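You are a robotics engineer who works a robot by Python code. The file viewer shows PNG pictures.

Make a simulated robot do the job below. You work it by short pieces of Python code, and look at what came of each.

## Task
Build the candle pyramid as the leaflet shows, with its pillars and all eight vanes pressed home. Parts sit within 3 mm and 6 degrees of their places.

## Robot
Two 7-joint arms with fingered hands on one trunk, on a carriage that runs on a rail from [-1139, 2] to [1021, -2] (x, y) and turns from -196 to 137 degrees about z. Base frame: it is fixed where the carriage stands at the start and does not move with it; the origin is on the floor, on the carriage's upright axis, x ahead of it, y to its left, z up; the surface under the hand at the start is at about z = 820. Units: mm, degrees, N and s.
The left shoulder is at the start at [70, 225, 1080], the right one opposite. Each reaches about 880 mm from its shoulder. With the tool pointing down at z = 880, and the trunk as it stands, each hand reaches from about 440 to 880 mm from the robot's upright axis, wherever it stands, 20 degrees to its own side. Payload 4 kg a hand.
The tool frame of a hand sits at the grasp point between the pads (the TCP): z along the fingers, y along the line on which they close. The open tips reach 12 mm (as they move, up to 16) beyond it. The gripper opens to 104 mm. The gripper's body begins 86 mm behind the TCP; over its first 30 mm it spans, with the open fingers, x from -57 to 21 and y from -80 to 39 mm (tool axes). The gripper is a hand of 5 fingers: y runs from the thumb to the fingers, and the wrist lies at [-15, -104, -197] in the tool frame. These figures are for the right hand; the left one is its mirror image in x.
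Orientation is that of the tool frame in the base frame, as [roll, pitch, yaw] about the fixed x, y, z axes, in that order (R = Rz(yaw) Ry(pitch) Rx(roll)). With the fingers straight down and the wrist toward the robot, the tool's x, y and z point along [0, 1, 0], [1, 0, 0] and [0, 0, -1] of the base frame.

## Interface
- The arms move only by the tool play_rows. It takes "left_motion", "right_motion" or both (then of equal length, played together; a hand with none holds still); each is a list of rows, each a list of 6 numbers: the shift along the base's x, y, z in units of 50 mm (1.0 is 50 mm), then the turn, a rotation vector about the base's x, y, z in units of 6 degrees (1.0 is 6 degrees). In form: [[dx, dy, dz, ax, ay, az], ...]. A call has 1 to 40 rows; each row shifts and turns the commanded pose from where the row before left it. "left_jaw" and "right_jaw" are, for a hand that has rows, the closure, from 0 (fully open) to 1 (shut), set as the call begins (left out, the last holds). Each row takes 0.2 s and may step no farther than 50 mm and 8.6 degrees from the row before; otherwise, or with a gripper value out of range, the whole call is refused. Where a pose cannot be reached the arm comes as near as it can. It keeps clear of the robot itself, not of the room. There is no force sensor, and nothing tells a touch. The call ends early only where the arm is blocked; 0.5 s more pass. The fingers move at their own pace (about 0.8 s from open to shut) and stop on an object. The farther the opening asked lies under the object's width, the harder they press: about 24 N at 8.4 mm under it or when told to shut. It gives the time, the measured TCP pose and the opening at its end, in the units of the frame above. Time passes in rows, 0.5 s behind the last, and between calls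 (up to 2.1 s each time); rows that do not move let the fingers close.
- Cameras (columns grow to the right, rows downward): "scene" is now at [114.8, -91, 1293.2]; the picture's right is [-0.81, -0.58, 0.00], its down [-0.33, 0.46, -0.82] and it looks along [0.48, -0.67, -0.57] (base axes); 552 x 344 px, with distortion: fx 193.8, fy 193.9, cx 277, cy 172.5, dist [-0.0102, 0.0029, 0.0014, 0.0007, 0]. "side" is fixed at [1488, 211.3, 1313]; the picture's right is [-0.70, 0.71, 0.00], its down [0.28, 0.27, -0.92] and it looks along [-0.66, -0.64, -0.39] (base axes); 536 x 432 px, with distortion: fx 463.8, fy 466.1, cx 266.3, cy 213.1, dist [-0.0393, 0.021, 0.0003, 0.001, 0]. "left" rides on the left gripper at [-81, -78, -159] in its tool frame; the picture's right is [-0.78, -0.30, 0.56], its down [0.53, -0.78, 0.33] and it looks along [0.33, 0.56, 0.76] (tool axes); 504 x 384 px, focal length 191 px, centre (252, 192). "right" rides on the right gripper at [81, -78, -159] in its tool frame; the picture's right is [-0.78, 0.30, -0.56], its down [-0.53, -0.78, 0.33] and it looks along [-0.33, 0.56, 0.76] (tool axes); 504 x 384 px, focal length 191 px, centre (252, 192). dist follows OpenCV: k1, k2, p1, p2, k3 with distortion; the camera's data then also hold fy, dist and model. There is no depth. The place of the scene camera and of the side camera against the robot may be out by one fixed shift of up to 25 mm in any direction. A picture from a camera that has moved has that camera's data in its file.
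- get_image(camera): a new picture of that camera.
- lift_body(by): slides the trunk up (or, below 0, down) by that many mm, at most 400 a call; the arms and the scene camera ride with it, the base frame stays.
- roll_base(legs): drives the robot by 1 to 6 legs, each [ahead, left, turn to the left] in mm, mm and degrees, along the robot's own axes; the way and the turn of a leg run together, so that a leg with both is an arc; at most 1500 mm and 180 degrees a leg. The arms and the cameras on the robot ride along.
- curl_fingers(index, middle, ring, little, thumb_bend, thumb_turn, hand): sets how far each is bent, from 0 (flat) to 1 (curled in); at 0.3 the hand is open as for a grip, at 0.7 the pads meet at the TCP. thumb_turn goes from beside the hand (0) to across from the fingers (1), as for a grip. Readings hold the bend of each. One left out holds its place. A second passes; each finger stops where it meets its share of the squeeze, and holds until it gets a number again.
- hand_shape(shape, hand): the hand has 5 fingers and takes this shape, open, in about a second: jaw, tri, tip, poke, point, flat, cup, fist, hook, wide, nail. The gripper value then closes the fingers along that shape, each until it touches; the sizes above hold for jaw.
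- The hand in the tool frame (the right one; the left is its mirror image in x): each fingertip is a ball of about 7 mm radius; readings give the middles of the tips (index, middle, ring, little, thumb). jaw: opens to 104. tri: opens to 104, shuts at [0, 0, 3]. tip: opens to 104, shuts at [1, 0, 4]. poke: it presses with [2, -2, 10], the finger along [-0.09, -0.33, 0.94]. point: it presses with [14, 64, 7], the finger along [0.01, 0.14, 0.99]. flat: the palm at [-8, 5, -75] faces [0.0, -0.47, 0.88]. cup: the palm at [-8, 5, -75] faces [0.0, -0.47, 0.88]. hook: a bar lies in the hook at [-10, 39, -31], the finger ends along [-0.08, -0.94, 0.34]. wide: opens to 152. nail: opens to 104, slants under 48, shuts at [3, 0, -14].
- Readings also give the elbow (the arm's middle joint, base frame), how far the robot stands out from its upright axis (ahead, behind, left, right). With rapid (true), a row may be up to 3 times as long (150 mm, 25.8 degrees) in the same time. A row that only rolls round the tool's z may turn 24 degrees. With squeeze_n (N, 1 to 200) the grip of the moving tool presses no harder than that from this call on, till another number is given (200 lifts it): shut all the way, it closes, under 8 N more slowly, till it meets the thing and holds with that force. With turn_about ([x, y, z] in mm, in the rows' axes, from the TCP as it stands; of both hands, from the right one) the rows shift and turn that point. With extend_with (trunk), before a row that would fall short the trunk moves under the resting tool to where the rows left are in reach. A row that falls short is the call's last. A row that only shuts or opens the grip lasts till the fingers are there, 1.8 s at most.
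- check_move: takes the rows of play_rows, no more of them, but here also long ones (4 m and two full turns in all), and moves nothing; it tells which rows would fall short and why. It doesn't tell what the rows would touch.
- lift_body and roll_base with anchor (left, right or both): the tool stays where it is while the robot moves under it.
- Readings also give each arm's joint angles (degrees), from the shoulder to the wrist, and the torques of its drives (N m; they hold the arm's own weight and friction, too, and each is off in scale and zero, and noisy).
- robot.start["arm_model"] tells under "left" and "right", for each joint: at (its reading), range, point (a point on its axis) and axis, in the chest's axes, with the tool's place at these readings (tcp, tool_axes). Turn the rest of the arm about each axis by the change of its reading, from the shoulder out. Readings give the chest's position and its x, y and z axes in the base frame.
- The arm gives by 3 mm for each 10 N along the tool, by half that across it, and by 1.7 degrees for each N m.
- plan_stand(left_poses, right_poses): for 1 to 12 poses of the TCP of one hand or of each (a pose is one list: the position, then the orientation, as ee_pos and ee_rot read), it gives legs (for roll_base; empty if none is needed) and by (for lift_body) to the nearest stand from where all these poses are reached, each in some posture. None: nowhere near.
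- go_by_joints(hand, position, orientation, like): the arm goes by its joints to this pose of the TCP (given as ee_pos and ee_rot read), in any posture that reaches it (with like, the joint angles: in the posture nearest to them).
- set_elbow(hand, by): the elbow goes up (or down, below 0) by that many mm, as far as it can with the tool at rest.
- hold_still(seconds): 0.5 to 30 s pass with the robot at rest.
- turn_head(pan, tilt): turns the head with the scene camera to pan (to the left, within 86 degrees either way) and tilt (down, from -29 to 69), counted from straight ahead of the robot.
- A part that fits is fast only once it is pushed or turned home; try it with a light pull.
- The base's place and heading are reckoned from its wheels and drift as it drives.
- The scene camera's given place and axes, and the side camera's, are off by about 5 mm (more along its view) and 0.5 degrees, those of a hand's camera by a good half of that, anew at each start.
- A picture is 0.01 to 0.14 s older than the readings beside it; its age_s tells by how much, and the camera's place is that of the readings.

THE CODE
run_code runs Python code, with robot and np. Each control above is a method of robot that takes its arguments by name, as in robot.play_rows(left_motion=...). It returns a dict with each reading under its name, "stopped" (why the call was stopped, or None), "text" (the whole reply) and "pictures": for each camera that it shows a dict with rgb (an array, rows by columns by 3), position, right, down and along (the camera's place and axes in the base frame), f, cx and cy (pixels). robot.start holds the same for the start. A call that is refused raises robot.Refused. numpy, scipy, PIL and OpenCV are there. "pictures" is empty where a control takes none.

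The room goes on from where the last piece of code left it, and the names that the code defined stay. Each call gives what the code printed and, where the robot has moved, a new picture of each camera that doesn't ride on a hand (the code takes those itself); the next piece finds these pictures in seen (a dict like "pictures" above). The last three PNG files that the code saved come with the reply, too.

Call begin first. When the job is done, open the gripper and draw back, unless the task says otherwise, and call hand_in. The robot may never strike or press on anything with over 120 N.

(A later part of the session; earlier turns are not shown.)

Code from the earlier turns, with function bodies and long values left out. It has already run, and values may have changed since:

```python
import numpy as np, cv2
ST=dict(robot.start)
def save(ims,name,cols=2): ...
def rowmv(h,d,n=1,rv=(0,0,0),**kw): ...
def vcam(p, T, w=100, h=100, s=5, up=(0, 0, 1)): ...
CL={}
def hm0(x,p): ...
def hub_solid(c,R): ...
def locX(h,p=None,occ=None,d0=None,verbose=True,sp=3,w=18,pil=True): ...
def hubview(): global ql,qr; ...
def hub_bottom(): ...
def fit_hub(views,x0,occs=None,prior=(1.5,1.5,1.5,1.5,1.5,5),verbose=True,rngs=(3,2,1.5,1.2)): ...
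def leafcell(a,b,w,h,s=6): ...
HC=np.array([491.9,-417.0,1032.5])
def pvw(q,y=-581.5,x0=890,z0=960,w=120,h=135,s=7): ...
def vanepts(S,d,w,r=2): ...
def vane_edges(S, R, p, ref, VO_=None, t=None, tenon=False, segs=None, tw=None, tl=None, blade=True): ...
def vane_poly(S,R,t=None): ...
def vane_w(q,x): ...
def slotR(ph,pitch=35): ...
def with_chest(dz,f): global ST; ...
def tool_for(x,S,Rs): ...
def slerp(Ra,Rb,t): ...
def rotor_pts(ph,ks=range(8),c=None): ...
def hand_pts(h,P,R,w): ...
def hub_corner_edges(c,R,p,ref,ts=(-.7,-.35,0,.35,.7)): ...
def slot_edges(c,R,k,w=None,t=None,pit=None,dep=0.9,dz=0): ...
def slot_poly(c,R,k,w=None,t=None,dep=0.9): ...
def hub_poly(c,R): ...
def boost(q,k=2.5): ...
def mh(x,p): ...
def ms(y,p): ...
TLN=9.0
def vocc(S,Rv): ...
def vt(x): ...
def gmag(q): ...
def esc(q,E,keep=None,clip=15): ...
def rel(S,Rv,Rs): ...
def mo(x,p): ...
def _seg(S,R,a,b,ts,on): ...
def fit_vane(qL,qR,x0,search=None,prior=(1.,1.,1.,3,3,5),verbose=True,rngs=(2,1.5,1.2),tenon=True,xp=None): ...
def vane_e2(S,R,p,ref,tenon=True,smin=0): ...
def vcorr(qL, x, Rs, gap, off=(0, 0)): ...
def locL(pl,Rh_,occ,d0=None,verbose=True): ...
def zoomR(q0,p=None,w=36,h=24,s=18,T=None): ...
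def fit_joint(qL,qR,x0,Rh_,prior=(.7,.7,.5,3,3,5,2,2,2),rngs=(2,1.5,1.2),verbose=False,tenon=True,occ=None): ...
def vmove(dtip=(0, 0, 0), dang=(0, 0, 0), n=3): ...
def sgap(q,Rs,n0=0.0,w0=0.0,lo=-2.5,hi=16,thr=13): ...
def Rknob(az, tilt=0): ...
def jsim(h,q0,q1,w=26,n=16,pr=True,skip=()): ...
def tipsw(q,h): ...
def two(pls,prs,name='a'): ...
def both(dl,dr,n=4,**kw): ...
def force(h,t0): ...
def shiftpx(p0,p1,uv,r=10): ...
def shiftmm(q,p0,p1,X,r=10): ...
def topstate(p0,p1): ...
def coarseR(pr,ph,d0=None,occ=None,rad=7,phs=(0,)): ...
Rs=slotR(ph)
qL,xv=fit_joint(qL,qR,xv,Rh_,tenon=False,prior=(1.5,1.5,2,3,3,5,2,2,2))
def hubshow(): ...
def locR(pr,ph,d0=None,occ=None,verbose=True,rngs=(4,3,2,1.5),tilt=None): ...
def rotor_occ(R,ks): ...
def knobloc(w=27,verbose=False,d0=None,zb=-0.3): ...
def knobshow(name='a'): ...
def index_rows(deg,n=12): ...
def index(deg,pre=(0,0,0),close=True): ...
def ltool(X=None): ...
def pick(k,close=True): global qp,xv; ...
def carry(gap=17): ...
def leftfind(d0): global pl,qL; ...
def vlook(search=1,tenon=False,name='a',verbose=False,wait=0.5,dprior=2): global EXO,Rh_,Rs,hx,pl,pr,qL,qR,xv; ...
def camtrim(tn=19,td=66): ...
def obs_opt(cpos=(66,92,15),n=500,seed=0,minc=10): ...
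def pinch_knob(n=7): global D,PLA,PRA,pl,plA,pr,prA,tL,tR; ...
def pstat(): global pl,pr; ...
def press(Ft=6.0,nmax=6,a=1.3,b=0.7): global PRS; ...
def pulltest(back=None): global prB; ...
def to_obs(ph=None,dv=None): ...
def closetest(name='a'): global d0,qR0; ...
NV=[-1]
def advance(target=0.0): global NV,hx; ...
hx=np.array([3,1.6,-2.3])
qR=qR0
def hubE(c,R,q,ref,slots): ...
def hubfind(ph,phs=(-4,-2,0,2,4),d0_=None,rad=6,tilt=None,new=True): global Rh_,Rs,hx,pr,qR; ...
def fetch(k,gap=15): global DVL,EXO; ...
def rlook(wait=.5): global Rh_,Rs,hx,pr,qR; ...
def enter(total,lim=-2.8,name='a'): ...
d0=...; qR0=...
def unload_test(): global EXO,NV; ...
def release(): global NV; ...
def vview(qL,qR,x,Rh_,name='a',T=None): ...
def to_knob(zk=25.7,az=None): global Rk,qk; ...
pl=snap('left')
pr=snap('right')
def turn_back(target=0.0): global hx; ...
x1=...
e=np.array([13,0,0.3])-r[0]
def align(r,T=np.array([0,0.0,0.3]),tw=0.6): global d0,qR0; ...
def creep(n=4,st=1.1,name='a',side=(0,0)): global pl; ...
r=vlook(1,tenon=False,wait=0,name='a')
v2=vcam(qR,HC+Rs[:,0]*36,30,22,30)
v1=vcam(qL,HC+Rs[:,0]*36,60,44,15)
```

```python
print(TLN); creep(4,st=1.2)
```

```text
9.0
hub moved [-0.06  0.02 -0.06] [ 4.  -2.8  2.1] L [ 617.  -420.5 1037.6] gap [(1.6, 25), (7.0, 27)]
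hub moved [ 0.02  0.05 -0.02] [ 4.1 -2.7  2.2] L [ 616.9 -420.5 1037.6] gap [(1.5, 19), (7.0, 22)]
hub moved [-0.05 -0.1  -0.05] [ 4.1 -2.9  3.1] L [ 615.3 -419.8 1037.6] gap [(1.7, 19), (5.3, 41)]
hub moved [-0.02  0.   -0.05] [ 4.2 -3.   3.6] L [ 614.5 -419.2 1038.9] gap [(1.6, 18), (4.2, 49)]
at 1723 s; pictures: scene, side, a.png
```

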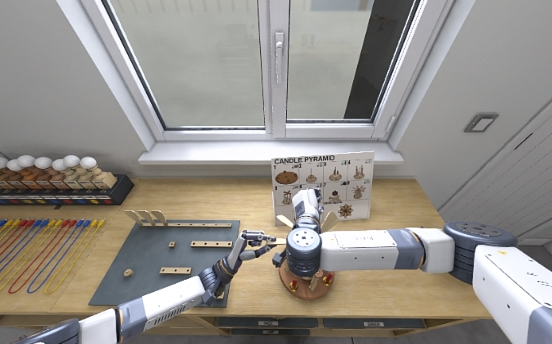

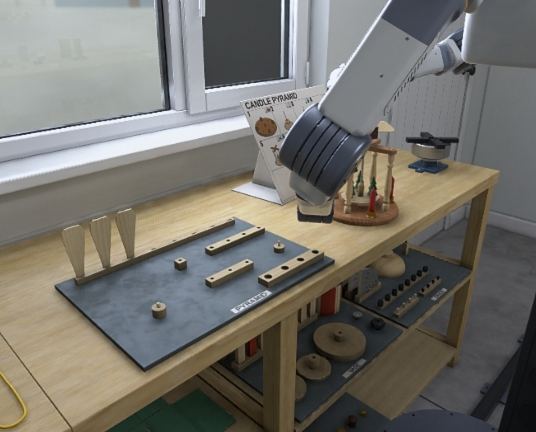

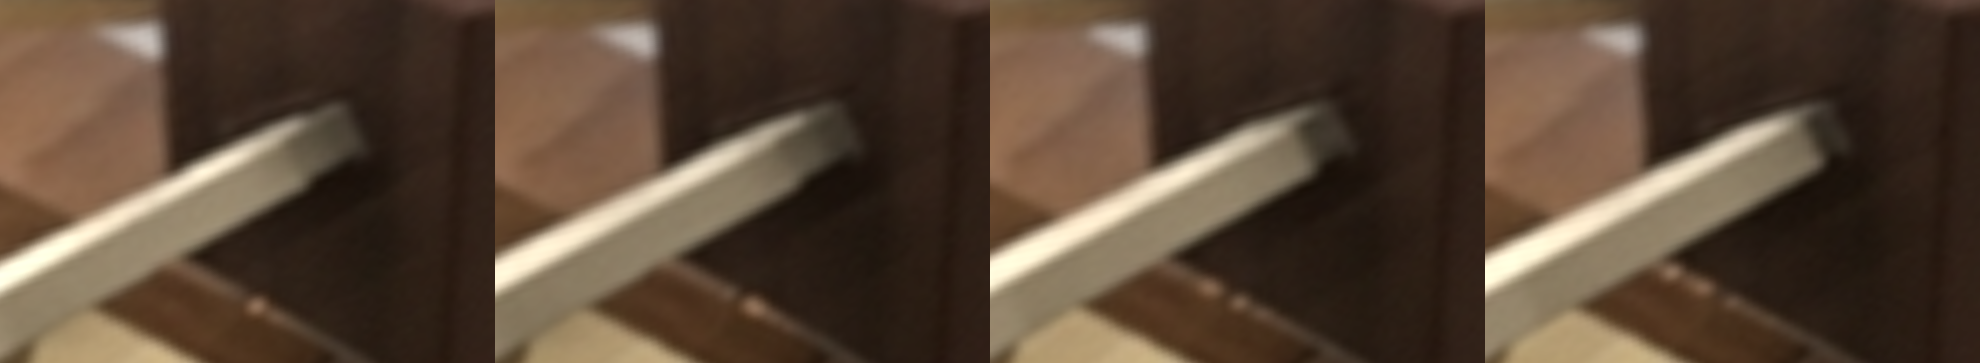

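```python
def creep2(nmax=7,st=1.3,name='a',side=(0,0),dh=2.5):
    ims=[]; h0=hx.copy()
    for i in range(nmax):
        rowmv('left',Rs@np.array([-st,side[0] if i==0 else 0,side[1] if i==0 else 0]),3); m=rlook(); ims.append(zoomR(qR0,pr,s=16.5,w=30,h=22)); g=sgap(qR,Rs)
        if abs(hx[2]-h0[2])>dh or m[0]<-2.5 or abs(m[1])>1.5: print('STOP'); break
        if m[0]<-0.6 and len(g) and g[-1][0]<0.85: print('seated'); break
    save(ims,name,cols=4); return m
creep2(6,side=(-0.5,0.3))
```

```text
hub moved [-0.35 -0.03 -0.06] [ 4.2 -3.   3.5] L [ 612.1 -420.6 1037.9] gap [(2.4, 45)]
hub moved [-0.89 -0.05 -0.03] [ 4.1 -3.2  3.7] L [ 612.  -420.6 1038.7] gap [(1.9, 45)]
hub moved [-1.61 -0.16 -0.08] [ 4.2 -3.4  3.4] L [ 609.9 -420.7 1037. ] gap [(1.8, 47)]
hub moved [-1.85 -0.18 -0.07] [ 4.2 -3.4  2.6] L [ 609.1 -420.7 1038.2] gap [(1.2, 41)]
hub [ 4.1 -3.3 -0.3] dv [-1.   7.1  1. ] [(np.float64(21.5), np.float64(-0.3)), (np.float64(21.5), np.float64(-0.3)), (np.float64(21.4), np.float64(-0.3))]
hub moved [-2.08 -0.26 -0.18] [ 4.1 -3.3 -0.3] L [ 607.8 -421.3 1038.3] gap [(0.3, 32)]
STOP
at 1730 s; pictures: scene, side, a.png
```

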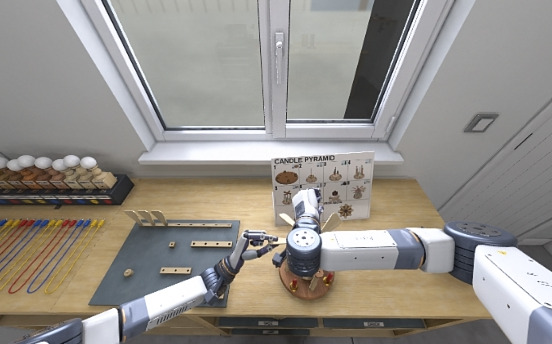

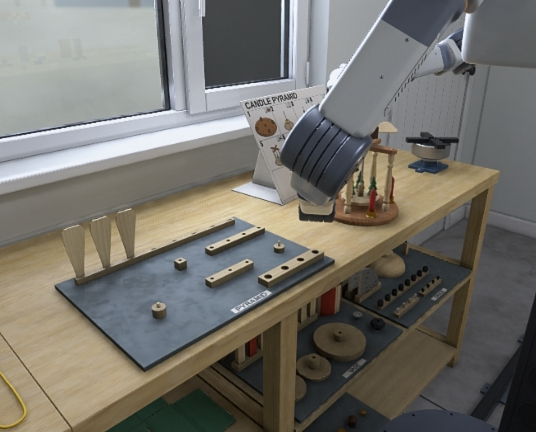

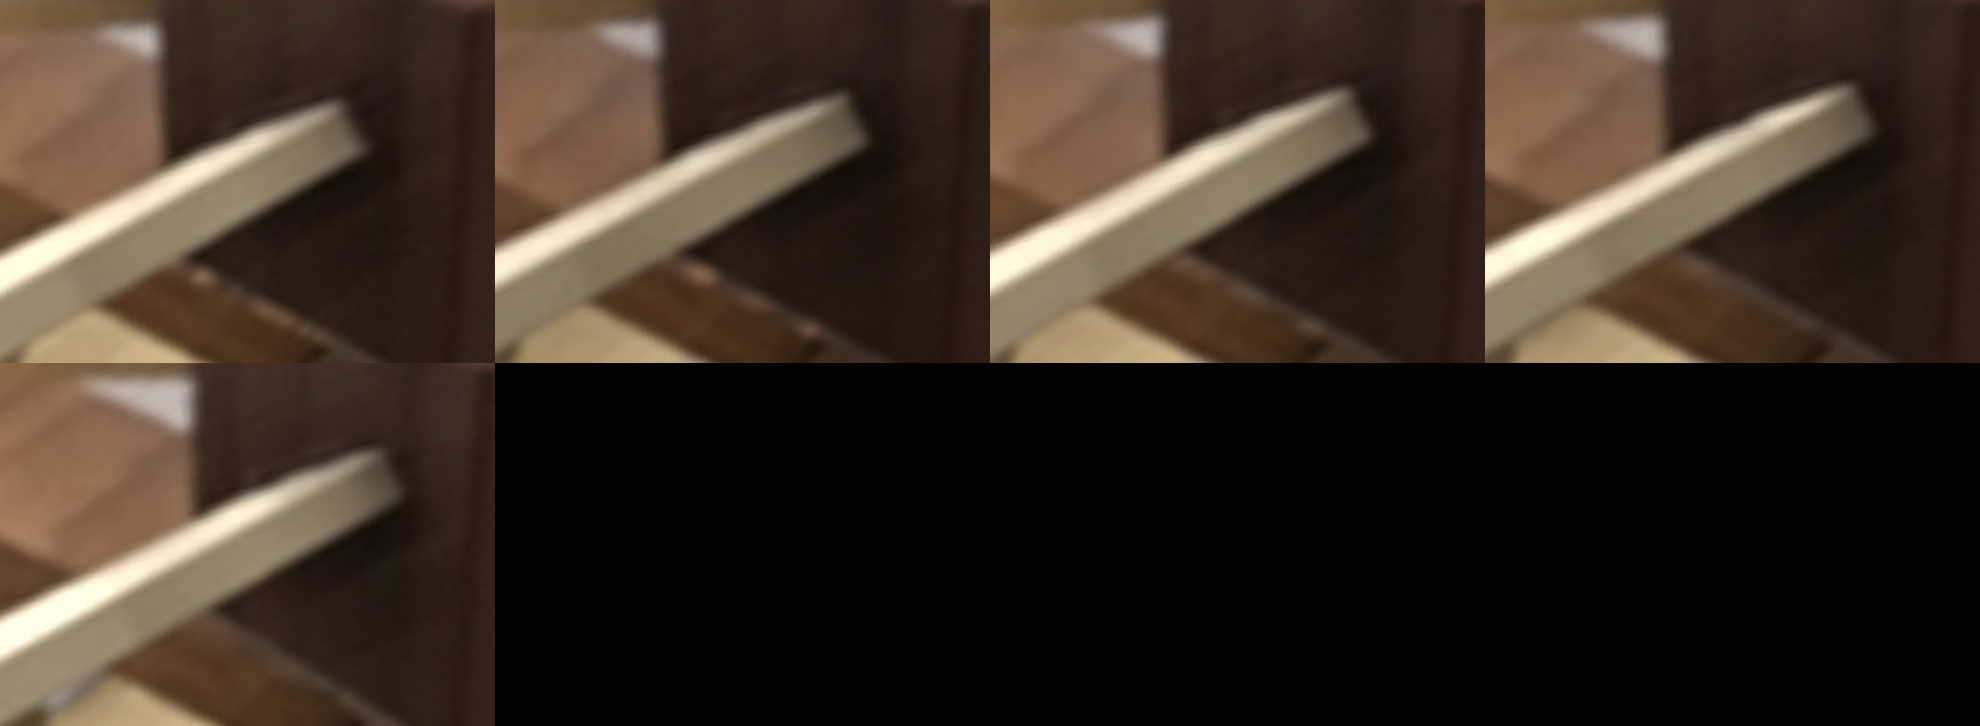

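```python
CL['rotor']=rotor_pts(hx[2],ks=NV+[0]); to_knob(); pinch_knob()
```

```text
((17.9, 'hub', [0.0, 27.0, 4.0]), [489.0, -425.0, 1094.0])
right at [ 488.3 -426.1 1093.8] err [-0.59 -0.94 -0.32] q [56.5, 40.4, -67.5, 91.2, 110.6, -81.1, -37.3] elbow [164.4, -303.5, 1265.5] tips [[-0.2, 27.5, 3.5], [-9.3, -4.2, -47.3], [0.3, -28.7, 2.8]]
knob err [  5.9   1.  -32.2] [-2.4  4.3 -0.3]
knob err [-0.3 -0.1 -1.3] [-0.8  5.1 -0.3]
knob err [ 0.2 -0.4 -0.9] [-1.7  4.2 -0.3] [ 493.  -425.3 1063.2]
gap 22.7 tips [[0.7, 20.0, 4.8], [-9.3, -4.2, -47.3], [-24.5, -6.9, -54.7], [-36.3, -7.3, -62.1], [0.2, -20.2, 2.7]]
gap 18.0 tips [[1.2, 14.4, 4.0], [-7.8, -4.2, -52.5], [-25.0, -6.6, -61.0], [-35.7, -8.0, -67.5], [0.4, -16.6, 3.0]]
on closing hub [-0.1 -0.1] cross [-0.1 -0. ] base [-0.3  0.5] 18.0 [1.2, 14.4, 4.0] [0.4, -16.6, 3.0]
at 1742 s; pictures: scene, side, a.png
```

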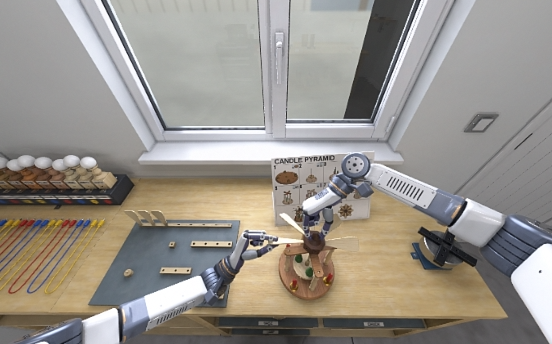

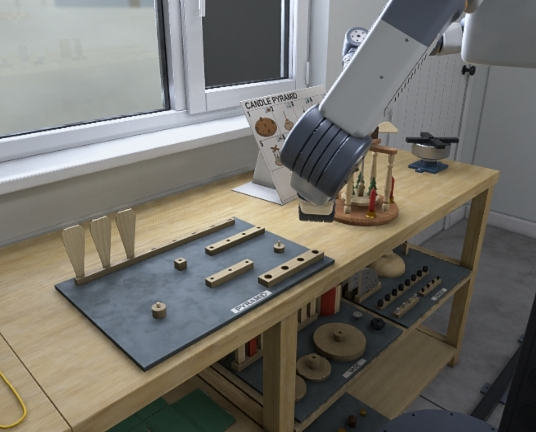

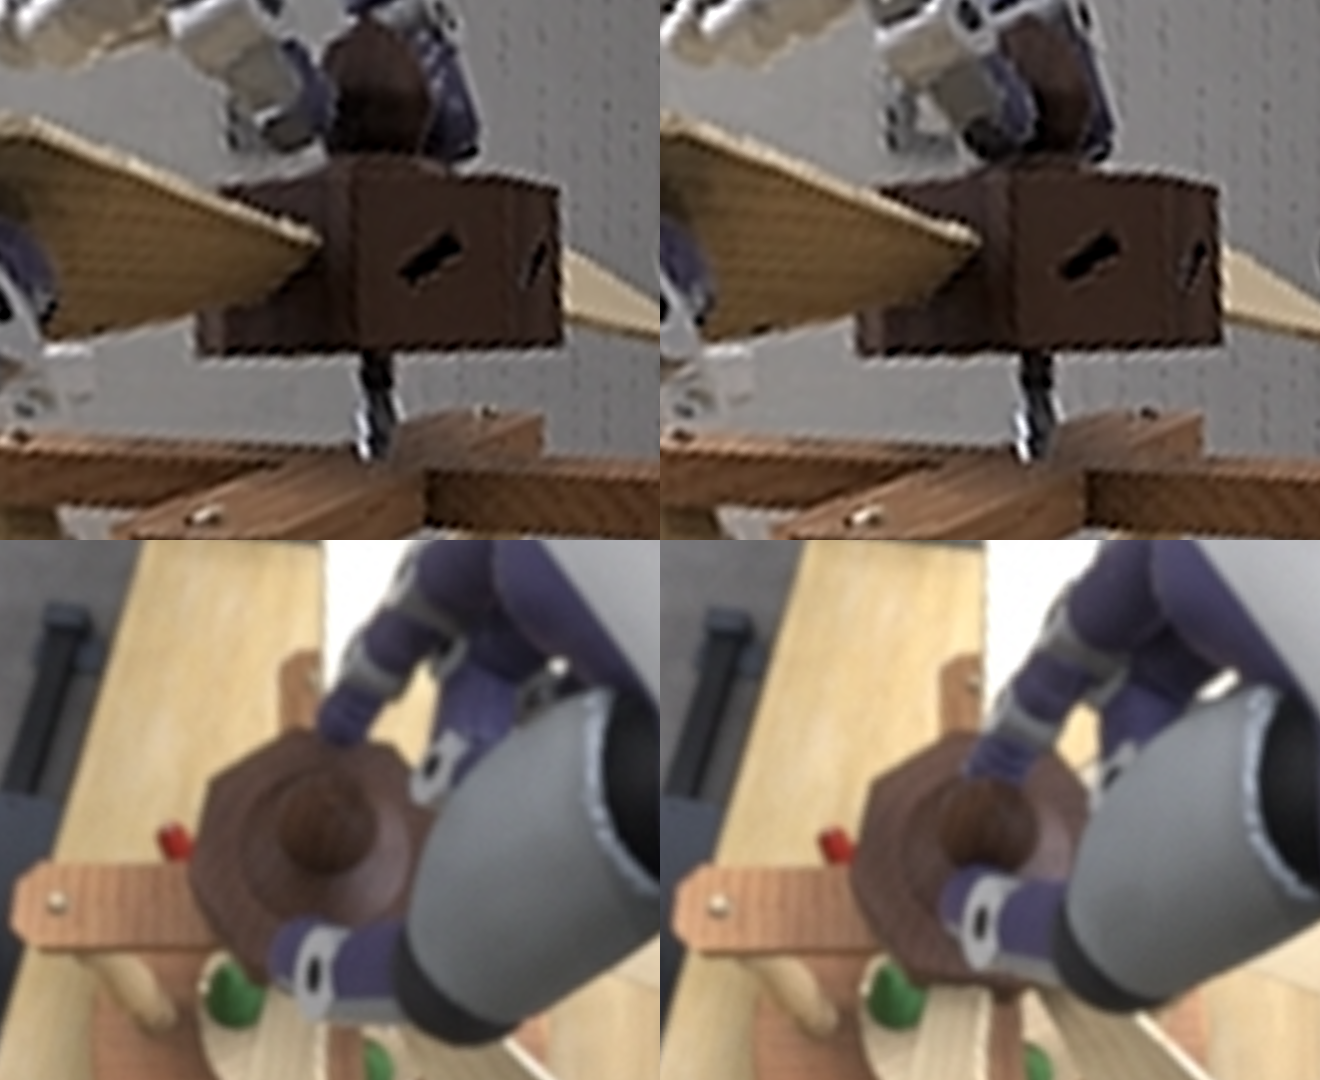

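```python
press(Ft=6.5)
```

```text
L [ 0.1 -0.4 -1.3] R [-0.   0.1  0. ] FL [-1.9  0.4  1.1] FR [ 1.4 -0.2 -0.2] hub [-0.6  0.1] cross [-0.8  0.1] base [-0.4 -0.3] thumbR -16.6
L [-0.6  0.6 -0.8] R [ 0.6 -0.8 -0.2] FL [-1.6 -0.1  0.4] FR [ 2.  -1.  -1.6] hub [-1.5 -0.3] cross [-2. -0.] base [-2.3 -1.6] thumbR -15.5
L [-0.8  0.6 -1.4] R [ 1.8  1.1 -1.3] FL [-2.2  0.8  1.7] FR [ 3.9 -0.9 -2.1] hub [-2.5 -0.3] cross [-3.3 -0.2] base [-3.7 -2. ] thumbR -16.7
L [-1.5  1.3 -1.9] R [ 1.1  0.6 -0.6] FL [-3.6  0.8  2.2] FR [ 4.5 -0.4 -2.5] hub [-2.5 -0.3] cross [-3.7  0.1] base [-3.9 -1.9] thumbR -16.7
L [-3.8  0.8 -1.5] R [ 1.3  0.8 -1. ] FL [-3.1  1.5  2.4] FR [ 5.6 -1.2 -3.6] hub [-2.7 -0.4] cross [-3.8  0. ] base [-4.  -2.3] thumbR -16.7
L [-6.9  1.4 -2.9] R [ 3.3  0.1 -2.1] FL [-3.1 -0.5  1.3] FR [ 4.8 -1.3 -1.9] hub [-3.1 -0.3] cross [-5.  0.] base [-5.9 -1.5] thumbR -15.4
pressed (7.800000000000001, 4.199999999999999, np.float64(3.945192874581912)) peak 4.32483780632277
at 1752 s; pictures: scene, side, a.png
```

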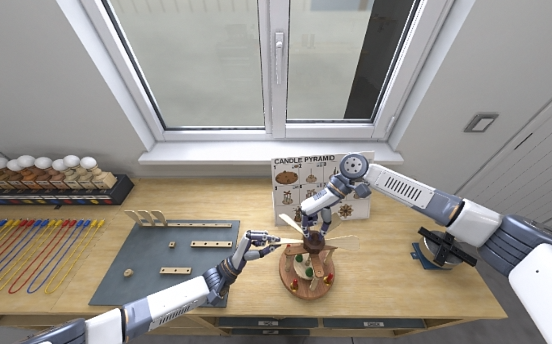

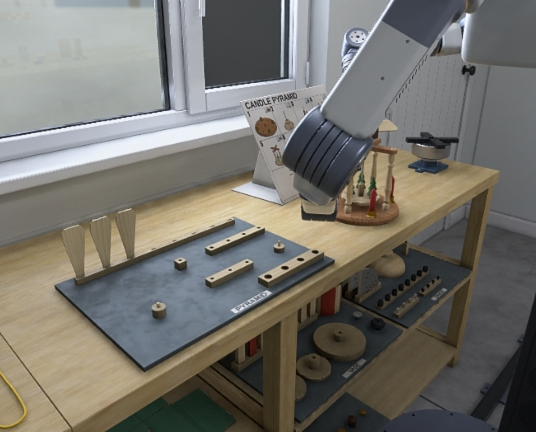

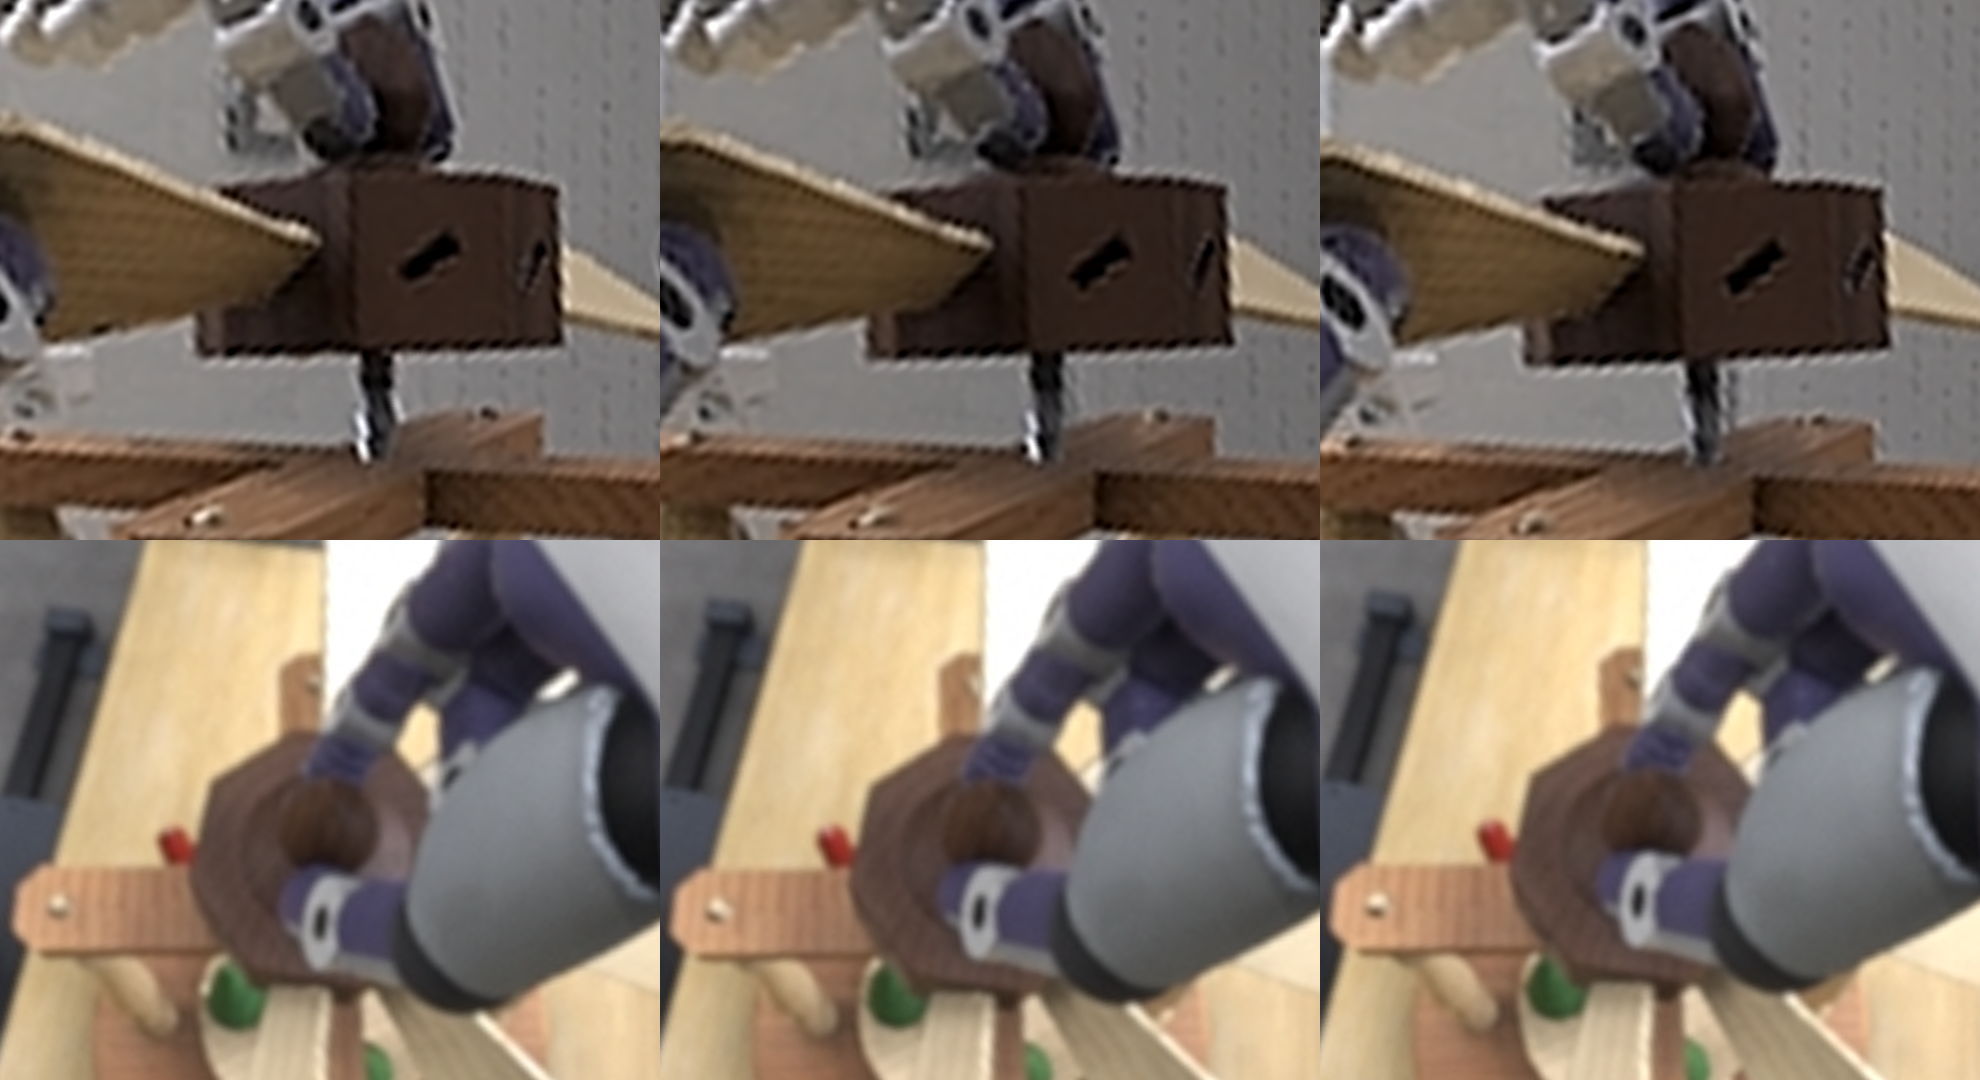

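```python
unload_test()
```

```text
gap 41.7 tips [[-0.2, 28.4, 3.7], [-8.3, -4.6, -46.5], [-24.6, -7.3, -56.1], [-35.8, -7.1, -62.7], [-0.1, -29.2, 3.4]]
((19.8, 'rotor', [0.0, -28.0, 2.0]), [494.0, -424.0, 1068.0])
right at [ 473.7 -519.1 1133.7] err [-0.64 -2.37 -1.3 ] q [56.0, 29.6, -89.7, 121.9, -14.2, -105.5, 37.3] elbow [220.4, -321.8, 1240.3] tips [[-0.2, 28.4, 3.7], [-8.3, -4.6, -46.5], [-0.1, -29.2, 3.4]]
hub [ 4.  -1.5 -0.3] dv [-0.1  5.7  2.1] [(np.float64(19.8), np.float64(-0.3)), (np.float64(19.8), np.float64(-0.3)), (np.float64(19.8), np.float64(-0.3))]
hub moved [-0.08 -0.04 -0.08] [ 4.  -1.5 -0.3] L [ 602.  -419.8 1037.6] gap [(0.5, 34), (2.4, 13)]
hub [ 4.  -1.6 -0.4] dv [-1.4  5.6  2.1] [(np.float64(19.9), np.float64(-0.4)), (np.float64(19.9), np.float64(-0.5)), (np.float64(19.9), np.float64(-0.5))]
hub moved [ 1.25  0.12 -0.03] [ 4.  -1.6 -0.4] L [ 603.  -420.1 1037.3] gap [(0.4, 34), (3.0, 15)]
hub [ 3.9 -1.7 -0.7] dv [-3.1  5.3  2.1] [(np.float64(20.6), np.float64(-0.7)), (np.float64(20.6), np.float64(-0.7)), (np.float64(20.6), np.float64(-0.7))]
hub moved [2.96 0.45 0.03] [ 3.9 -1.7 -0.7] L [ 604.2 -421.4 1035.6] gap [(0.4, 32), (2.6, 15)]
hub [ 3.9 -1.8 -0.5] dv [-3.9  5.5  0.8] [(np.float64(20.6), np.float64(-0.5)), (np.float64(20.6), np.float64(-0.5)), (np.float64(20.6), np.float64(-0.5))]
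hub moved [3.76 0.28 1.32] [ 3.9 -1.8 -0.5] L [ 604.5 -420.7 1038. ] gap [(0.4, 34)]
hub moved [3.87 0.26 1.25] [ 4.  -1.7 -0.6] L [ 604.4 -420.8 1037.7] gap [(0.4, 37), (2.4, 15)]
hub [ 4.  -2.3 -0.5] dv [-0.7  5.9  1. ] [(np.float64(20.2), np.float64(-0.5)), (np.float64(20.2), np.float64(-0.5)), (np.float64(20.2), np.float64(-0.4))]
hub moved [ 0.53 -0.21  1.16] [ 4.  -2.3 -0.5] L [ 601.1 -419.5 1037.7] gap [(0.5, 32)]
at 1768 s; pictures: scene, side, a.png
```

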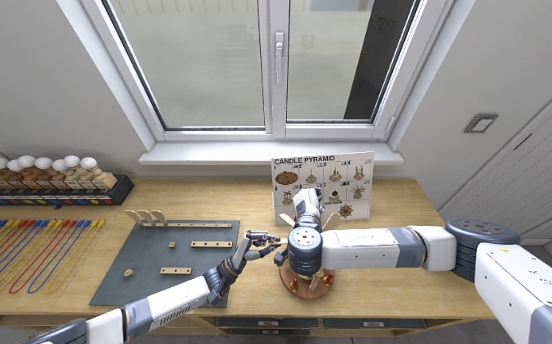

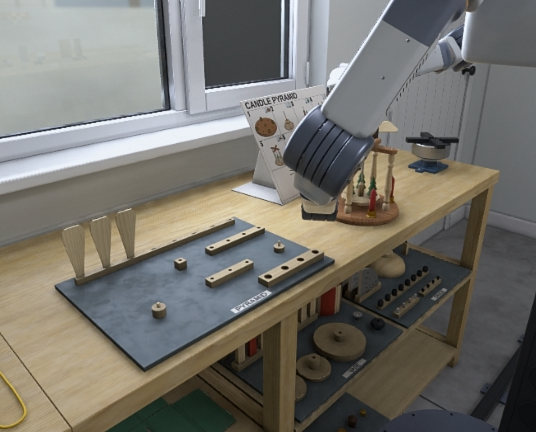

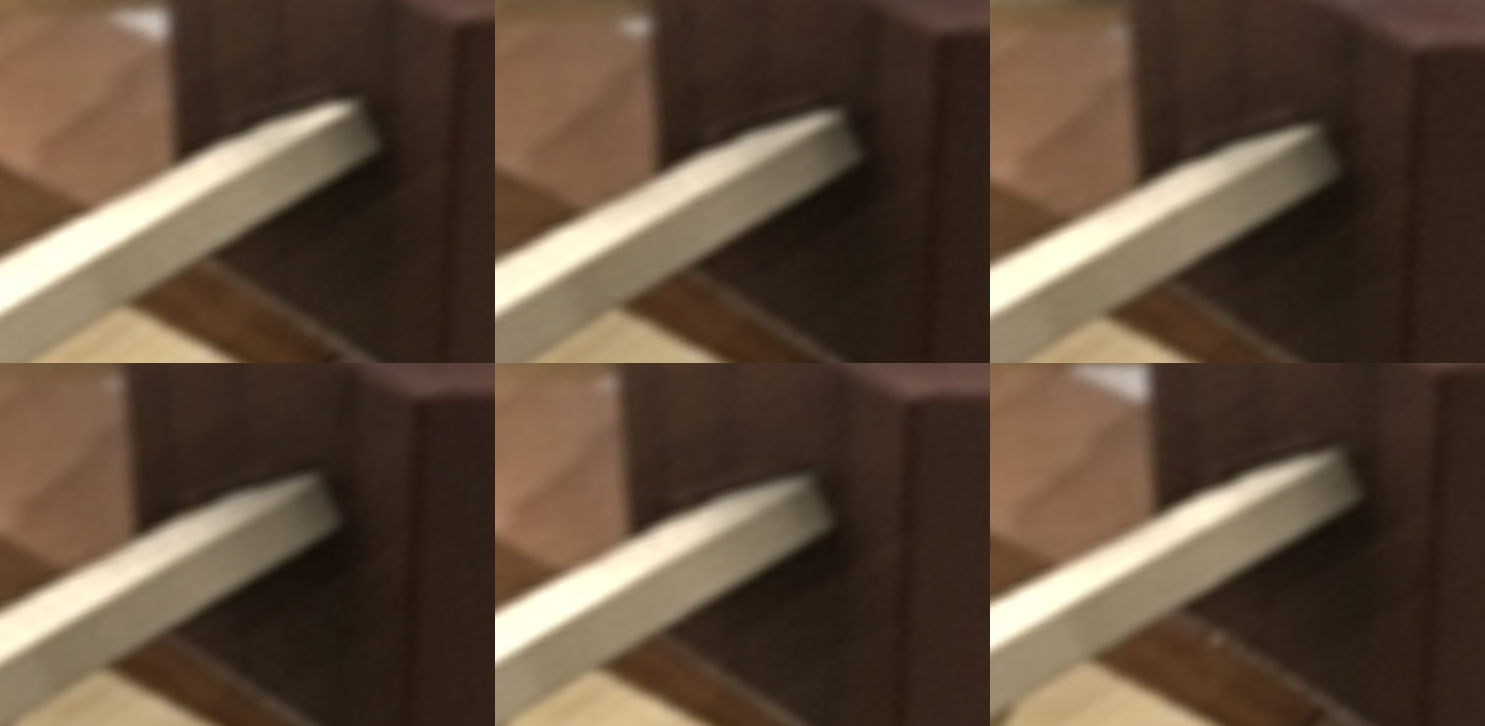

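```python
release(); print(NV); advance(0.0); print(NV,ST['right_joint angles'])
```

```text
gap 24.0 tips [[-0.5, 18.8, 3.9], [9.1, -3.8, -47.7], [23.8, -6.6, -55.5], [36.4, -7.8, -63.2], [-0.3, -19.8, 3.6]]
hub [ 4.1 -3.  -1.6] dv [-0.   6.   0.9] [(np.float64(19.6), np.float64(-1.6)), (np.float64(19.6), np.float64(-1.6)), (np.float64(19.6), np.float64(-1.6))]
[-4, -3, -2, -1, 0]
((17.3, 'hub', [0.0, 27.0, 4.0]), [488.0, -424.0, 1094.0])
right at [ 488.  -426.  1093.7] err [-0.03 -1.91 -0.43] q [56.5, 41.6, -68.2, 92.5, 110.9, -78.8, -36.7] elbow [161.5, -303.0, 1269.9] tips [[-0.2, 28.1, 4.2], [-8.3, -4.6, -46.5], [0.5, -28.5, 3.5]]
knob err [  4.6  -0.3 -30.3] [-0.2  4.6 -0.3]
knob err [ 0.5 -1.8 -3.6] [-1.4  4.9 -0.3]
knob err [-0.4  0.4 -0.9] [-0.5  4.7 -0.3] [ 492.5 -426.  1061.4]
knob err [-0.1 -1.  -0.8] [-1.6  5.  -0.3] [ 492.3 -424.7 1060.8]
knob err [-0.6  0.   1.2] [-0.9  4.6 -0.3] [ 491.8 -426.  1060. ]
gap 23.1 tips [[1.1, 19.5, 3.9], [-8.3, -4.6, -46.5], [-25.8, -6.9, -56.0], [-36.8, -8.3, -62.2], [0.0, -19.7, 3.4]]
gap 15.1 tips [[0.6, 15.0, 3.4], [-8.8, -2.8, -51.8], [-25.4, -7.2, -60.7], [-36.2, -7.5, -66.3], [0.6, -15.4, 2.9]]
indexed [-0.9 -0.5 -0.3] [0.7, 14.0, 4.4] [0.6, -15.4, 2.9]
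gap 38.9 tips [[0.3, 27.1, 3.9], [-8.7, -4.3, -46.4], [-24.6, -7.3, -56.6], [-37.3, -6.5, -62.5], [-0.3, -27.6, 2.6]]
((18.4, 'rotor', [0.0, -28.0, 2.0]), [492.0, -425.0, 1066.0])
right at [ 476.6 -514.4 1135. ] err [2.7  1.38 0.  ] q [60.2, 29.3, -94.4, 122.3, -11.7, -106.9, 41.3] elbow [223.1, -340.6, 1254.7] tips [[0.3, 27.1, 3.9], [-8.7, -4.3, -46.4], [-0.3, -27.6, 2.6]]
hub [ 3.5 -1.7 -3.8] dv [0.  7.7 0.3] [(np.float64(21.7), np.float64(-3.8)), (np.float64(21.7), np.float64(-3.8)), (np.float64(21.7), np.float64(-3.9))]
[-5, -4, -3, -2, -1] [56.6, 29.9, -96.9, 118.2, -15.8, -102.6, 44.3]
at 1800 s; pictures: scene, side, a.png
```

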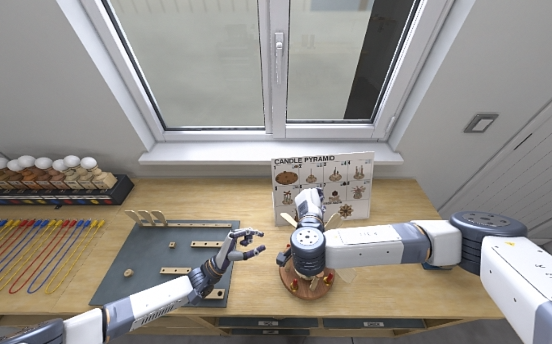

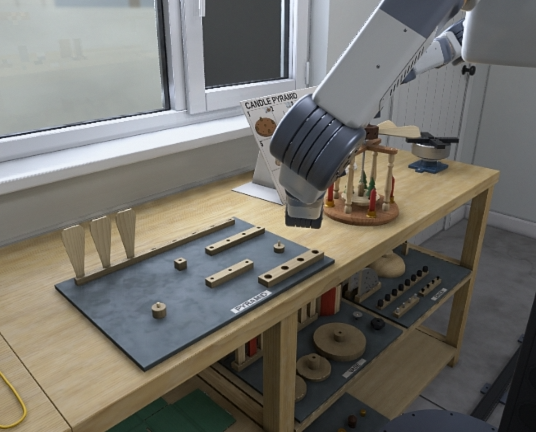

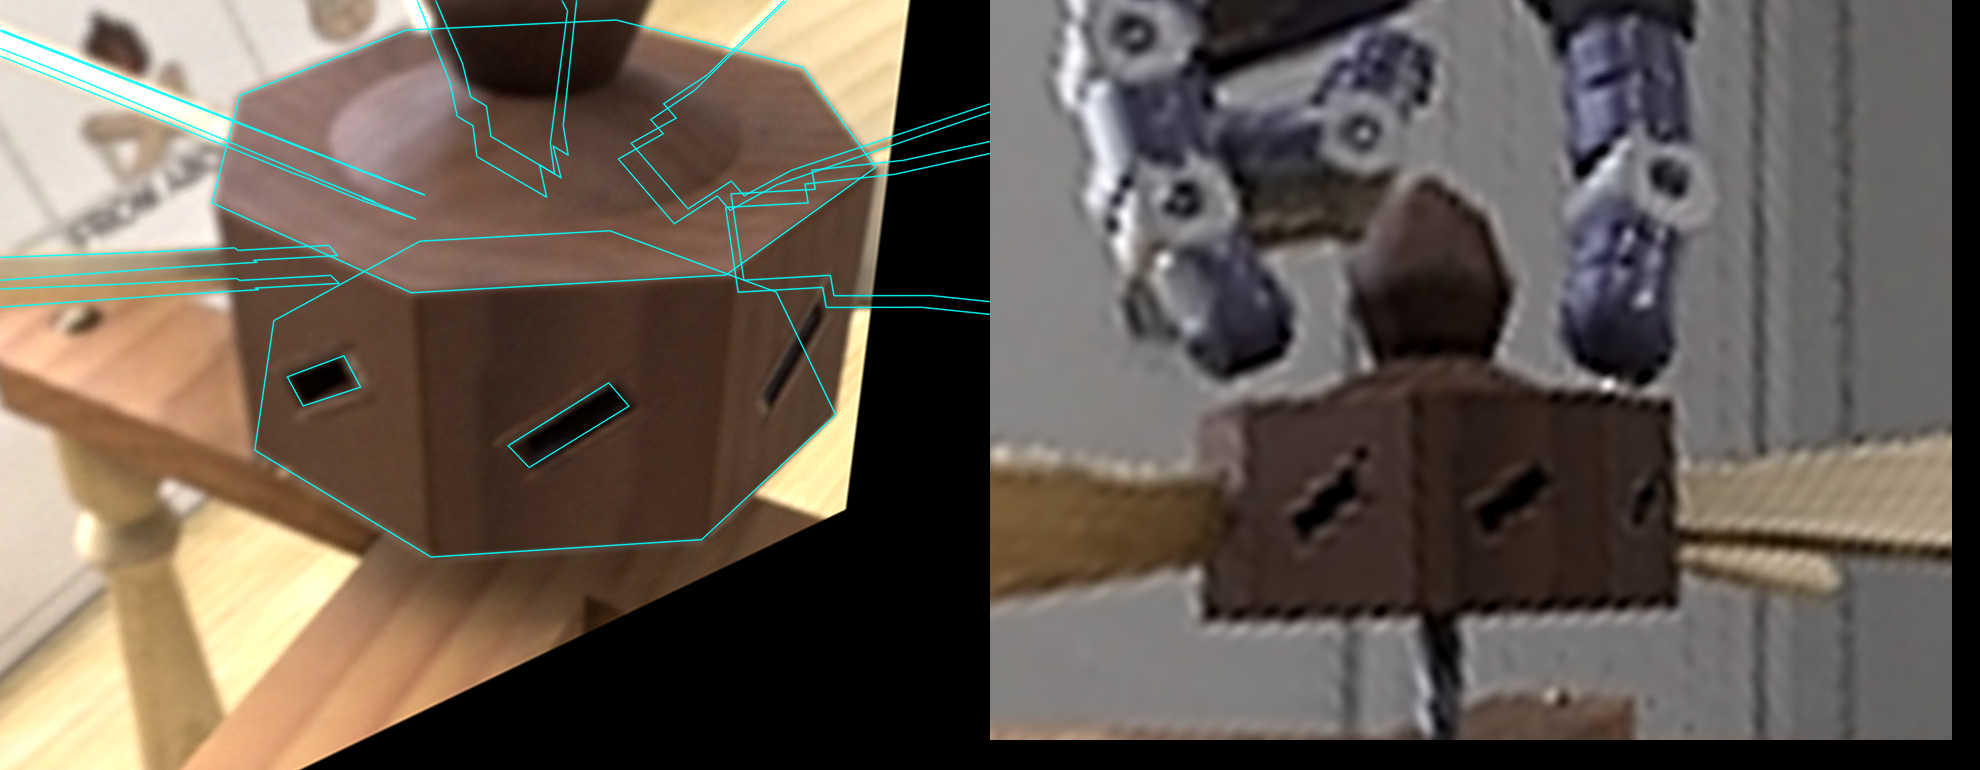

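```python
print([j['range'] for j in robot.start['arm_model']['right']['joints']] if 'joints' in robot.start['arm_model']['right'] else robot.start['arm_model']['right'].keys())
r=fetch(6)
```

```text
dict_keys(['at', 'range', 'point', 'axis', 'slides', 'tcp', 'tool_axes'])
((34.7, 'vane7', [-0.0, 18.0, 4.0]), [1075.0, -584.0, 966.0]) (64.9, 'hub', 6, array([ 665., -422., 1053.]))
left at [1074.5 -584.6  966.9] err [-0.71 -0.49  0.87] q [13.0, 44.4, -9.1, 78.8, 42.6, -46.5, 4.5] elbow [1054.7, -140.8, 1178.8] tips [[-0.5, 18.8, 3.9], [9.3, -4.6, -47.3], [-0.3, -19.8, 3.6]]
loc: too few 1
hover [  1.    2.1 -39.8] [0. 0. 0.]
loc: too few 1
down [ 1.8 -1.5 -0.1]
loc: too few 1
trim [-2.3 -0.6  0.7]
gap 7.5 tips [[-0.7, 10.9, 3.8], [9.3, -4.6, -47.3], [25.0, -6.7, -54.9], [35.8, -7.1, -61.5], [0.6, -12.3, 3.0]]
gap 0.0 tips [[-2.2, 6.5, 5.1], [9.8, -2.6, -51.9], [25.0, -6.6, -59.9], [36.8, -8.2, -65.5], [-0.4, -4.6, 2.9]]
((11.9, 'vane7', [16.0, 0.0, 24.0]), [1077.0, -582.0, 966.0]) (26.2, 'hub', 6, array([ 631., -432., 1037.]))
left at [ 631.8 -432.8 1040.9] err [ 0.88 -1.13  3.74] q [-1.3, 7.5, -10.1, 72.6, 137.9, -71.8, -74.2] elbow [861.9, -82.6, 1069.0] tips [[-3.2, 6.0, 5.3], [7.9, -1.8, -58.5], [-0.9, -6.3, 4.1]]
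left dv [-0.3  4.2 -1.7]
tip [15.16  2.83  5.11] ang [-2.1  0.6 -1.3] hub [ 3.5 -1.7 -3.8] dvR [-0.   7.8  0.3] dvL [-1.8  3.8 -1.8] xv [ 0.2  1.2  3.   4.7 -0.8  7.2]
at 1823 s; pictures: scene, side, b.png, a.png
```

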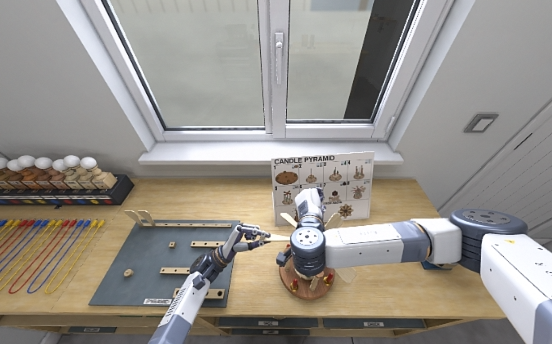

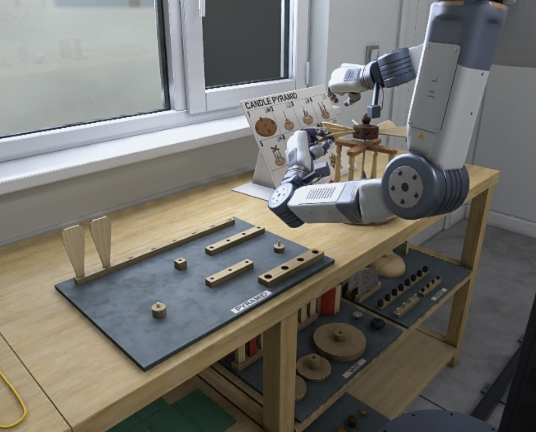

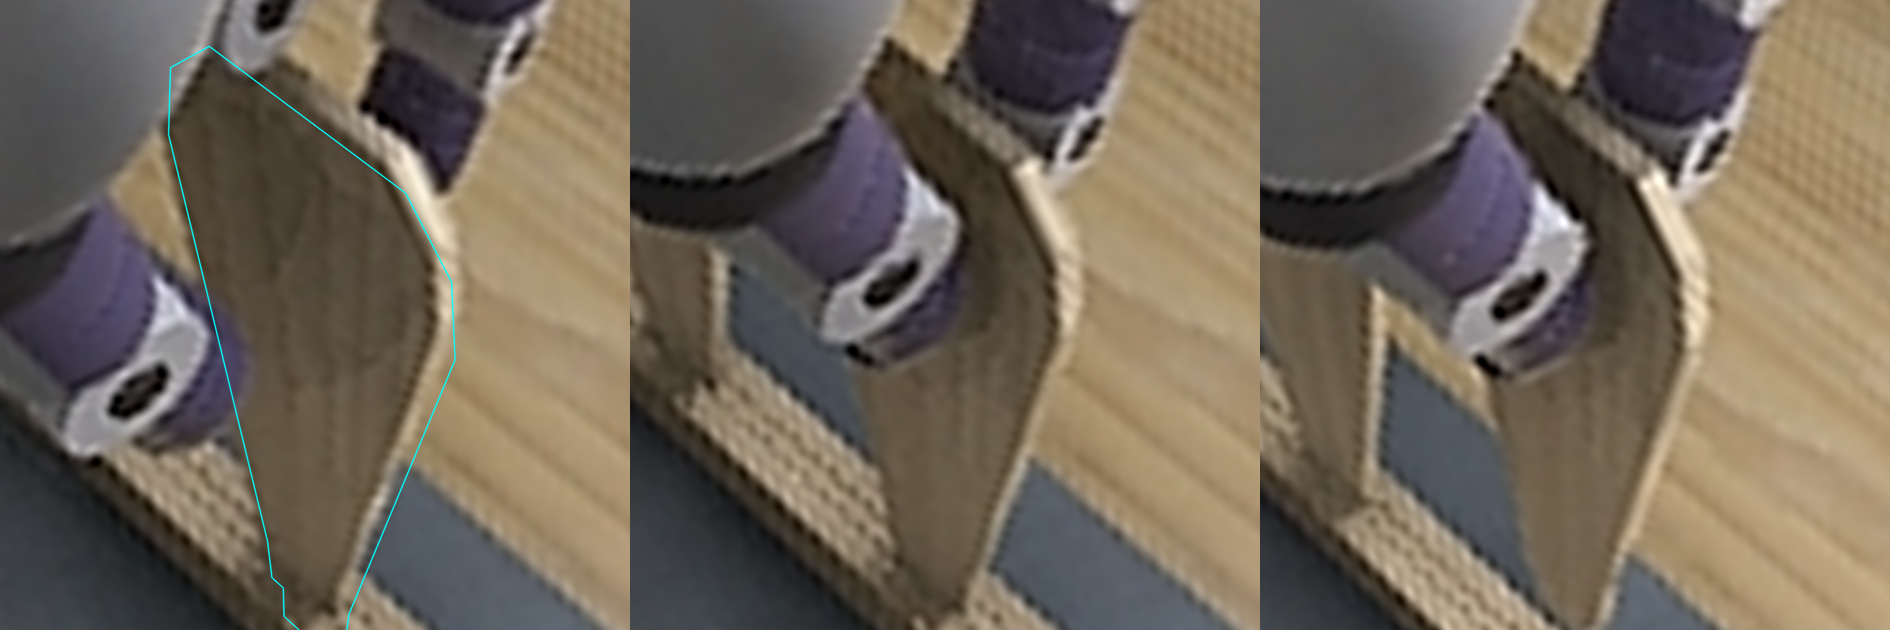

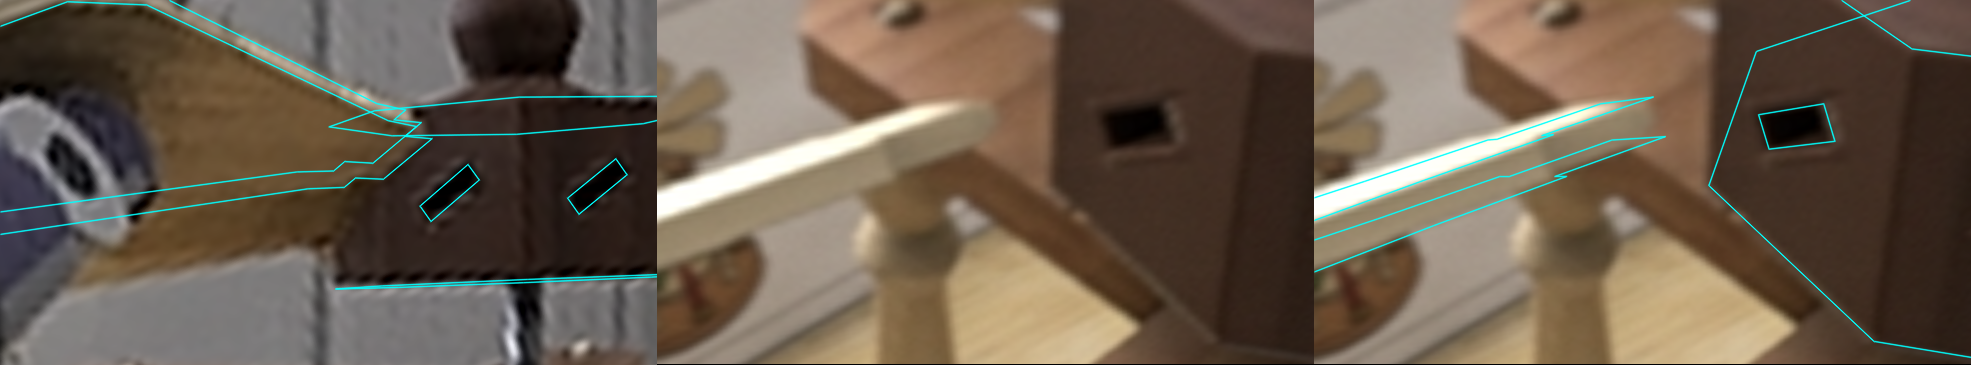

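```python
e=np.array([11,0,0.3])-r[0]; vmove(e,np.array([-0.8,0,0])-r[1],4); r=vlook(1,tenon=True,name=None)
r=align(r)
```

```text
tip [10.31  0.2   0.35] ang [-2. -0.  0.] hub [ 3.5 -1.7 -3.8] dvR [0.1 7.7 0.3] dvL [-2.   4.5 -1.4] xv [ 0.   1.2  3.1  4.7 -0.5  8.2]
tip [ 5.22 -0.43  0.03] ang [-0.9  0.   0.5] hub [ 3.5 -1.7 -3.9] dvR [0.2 7.8 0.4] dvL [-2.6  5.  -1.6] xv [-0.1  1.2  2.9  4.8 -0.4  8.4]
tip [ 2.93 -0.59  0.19] ang [-0.7  0.   0.4] hub [ 3.5 -1.7 -3.9] dvR [0.  7.7 0.4] dvL [-2.5  4.9 -1.2] xv [ 0.   1.3  3.   4.8 -0.5  8.3]
at 1828 s; pictures: scene, side, a.png
```

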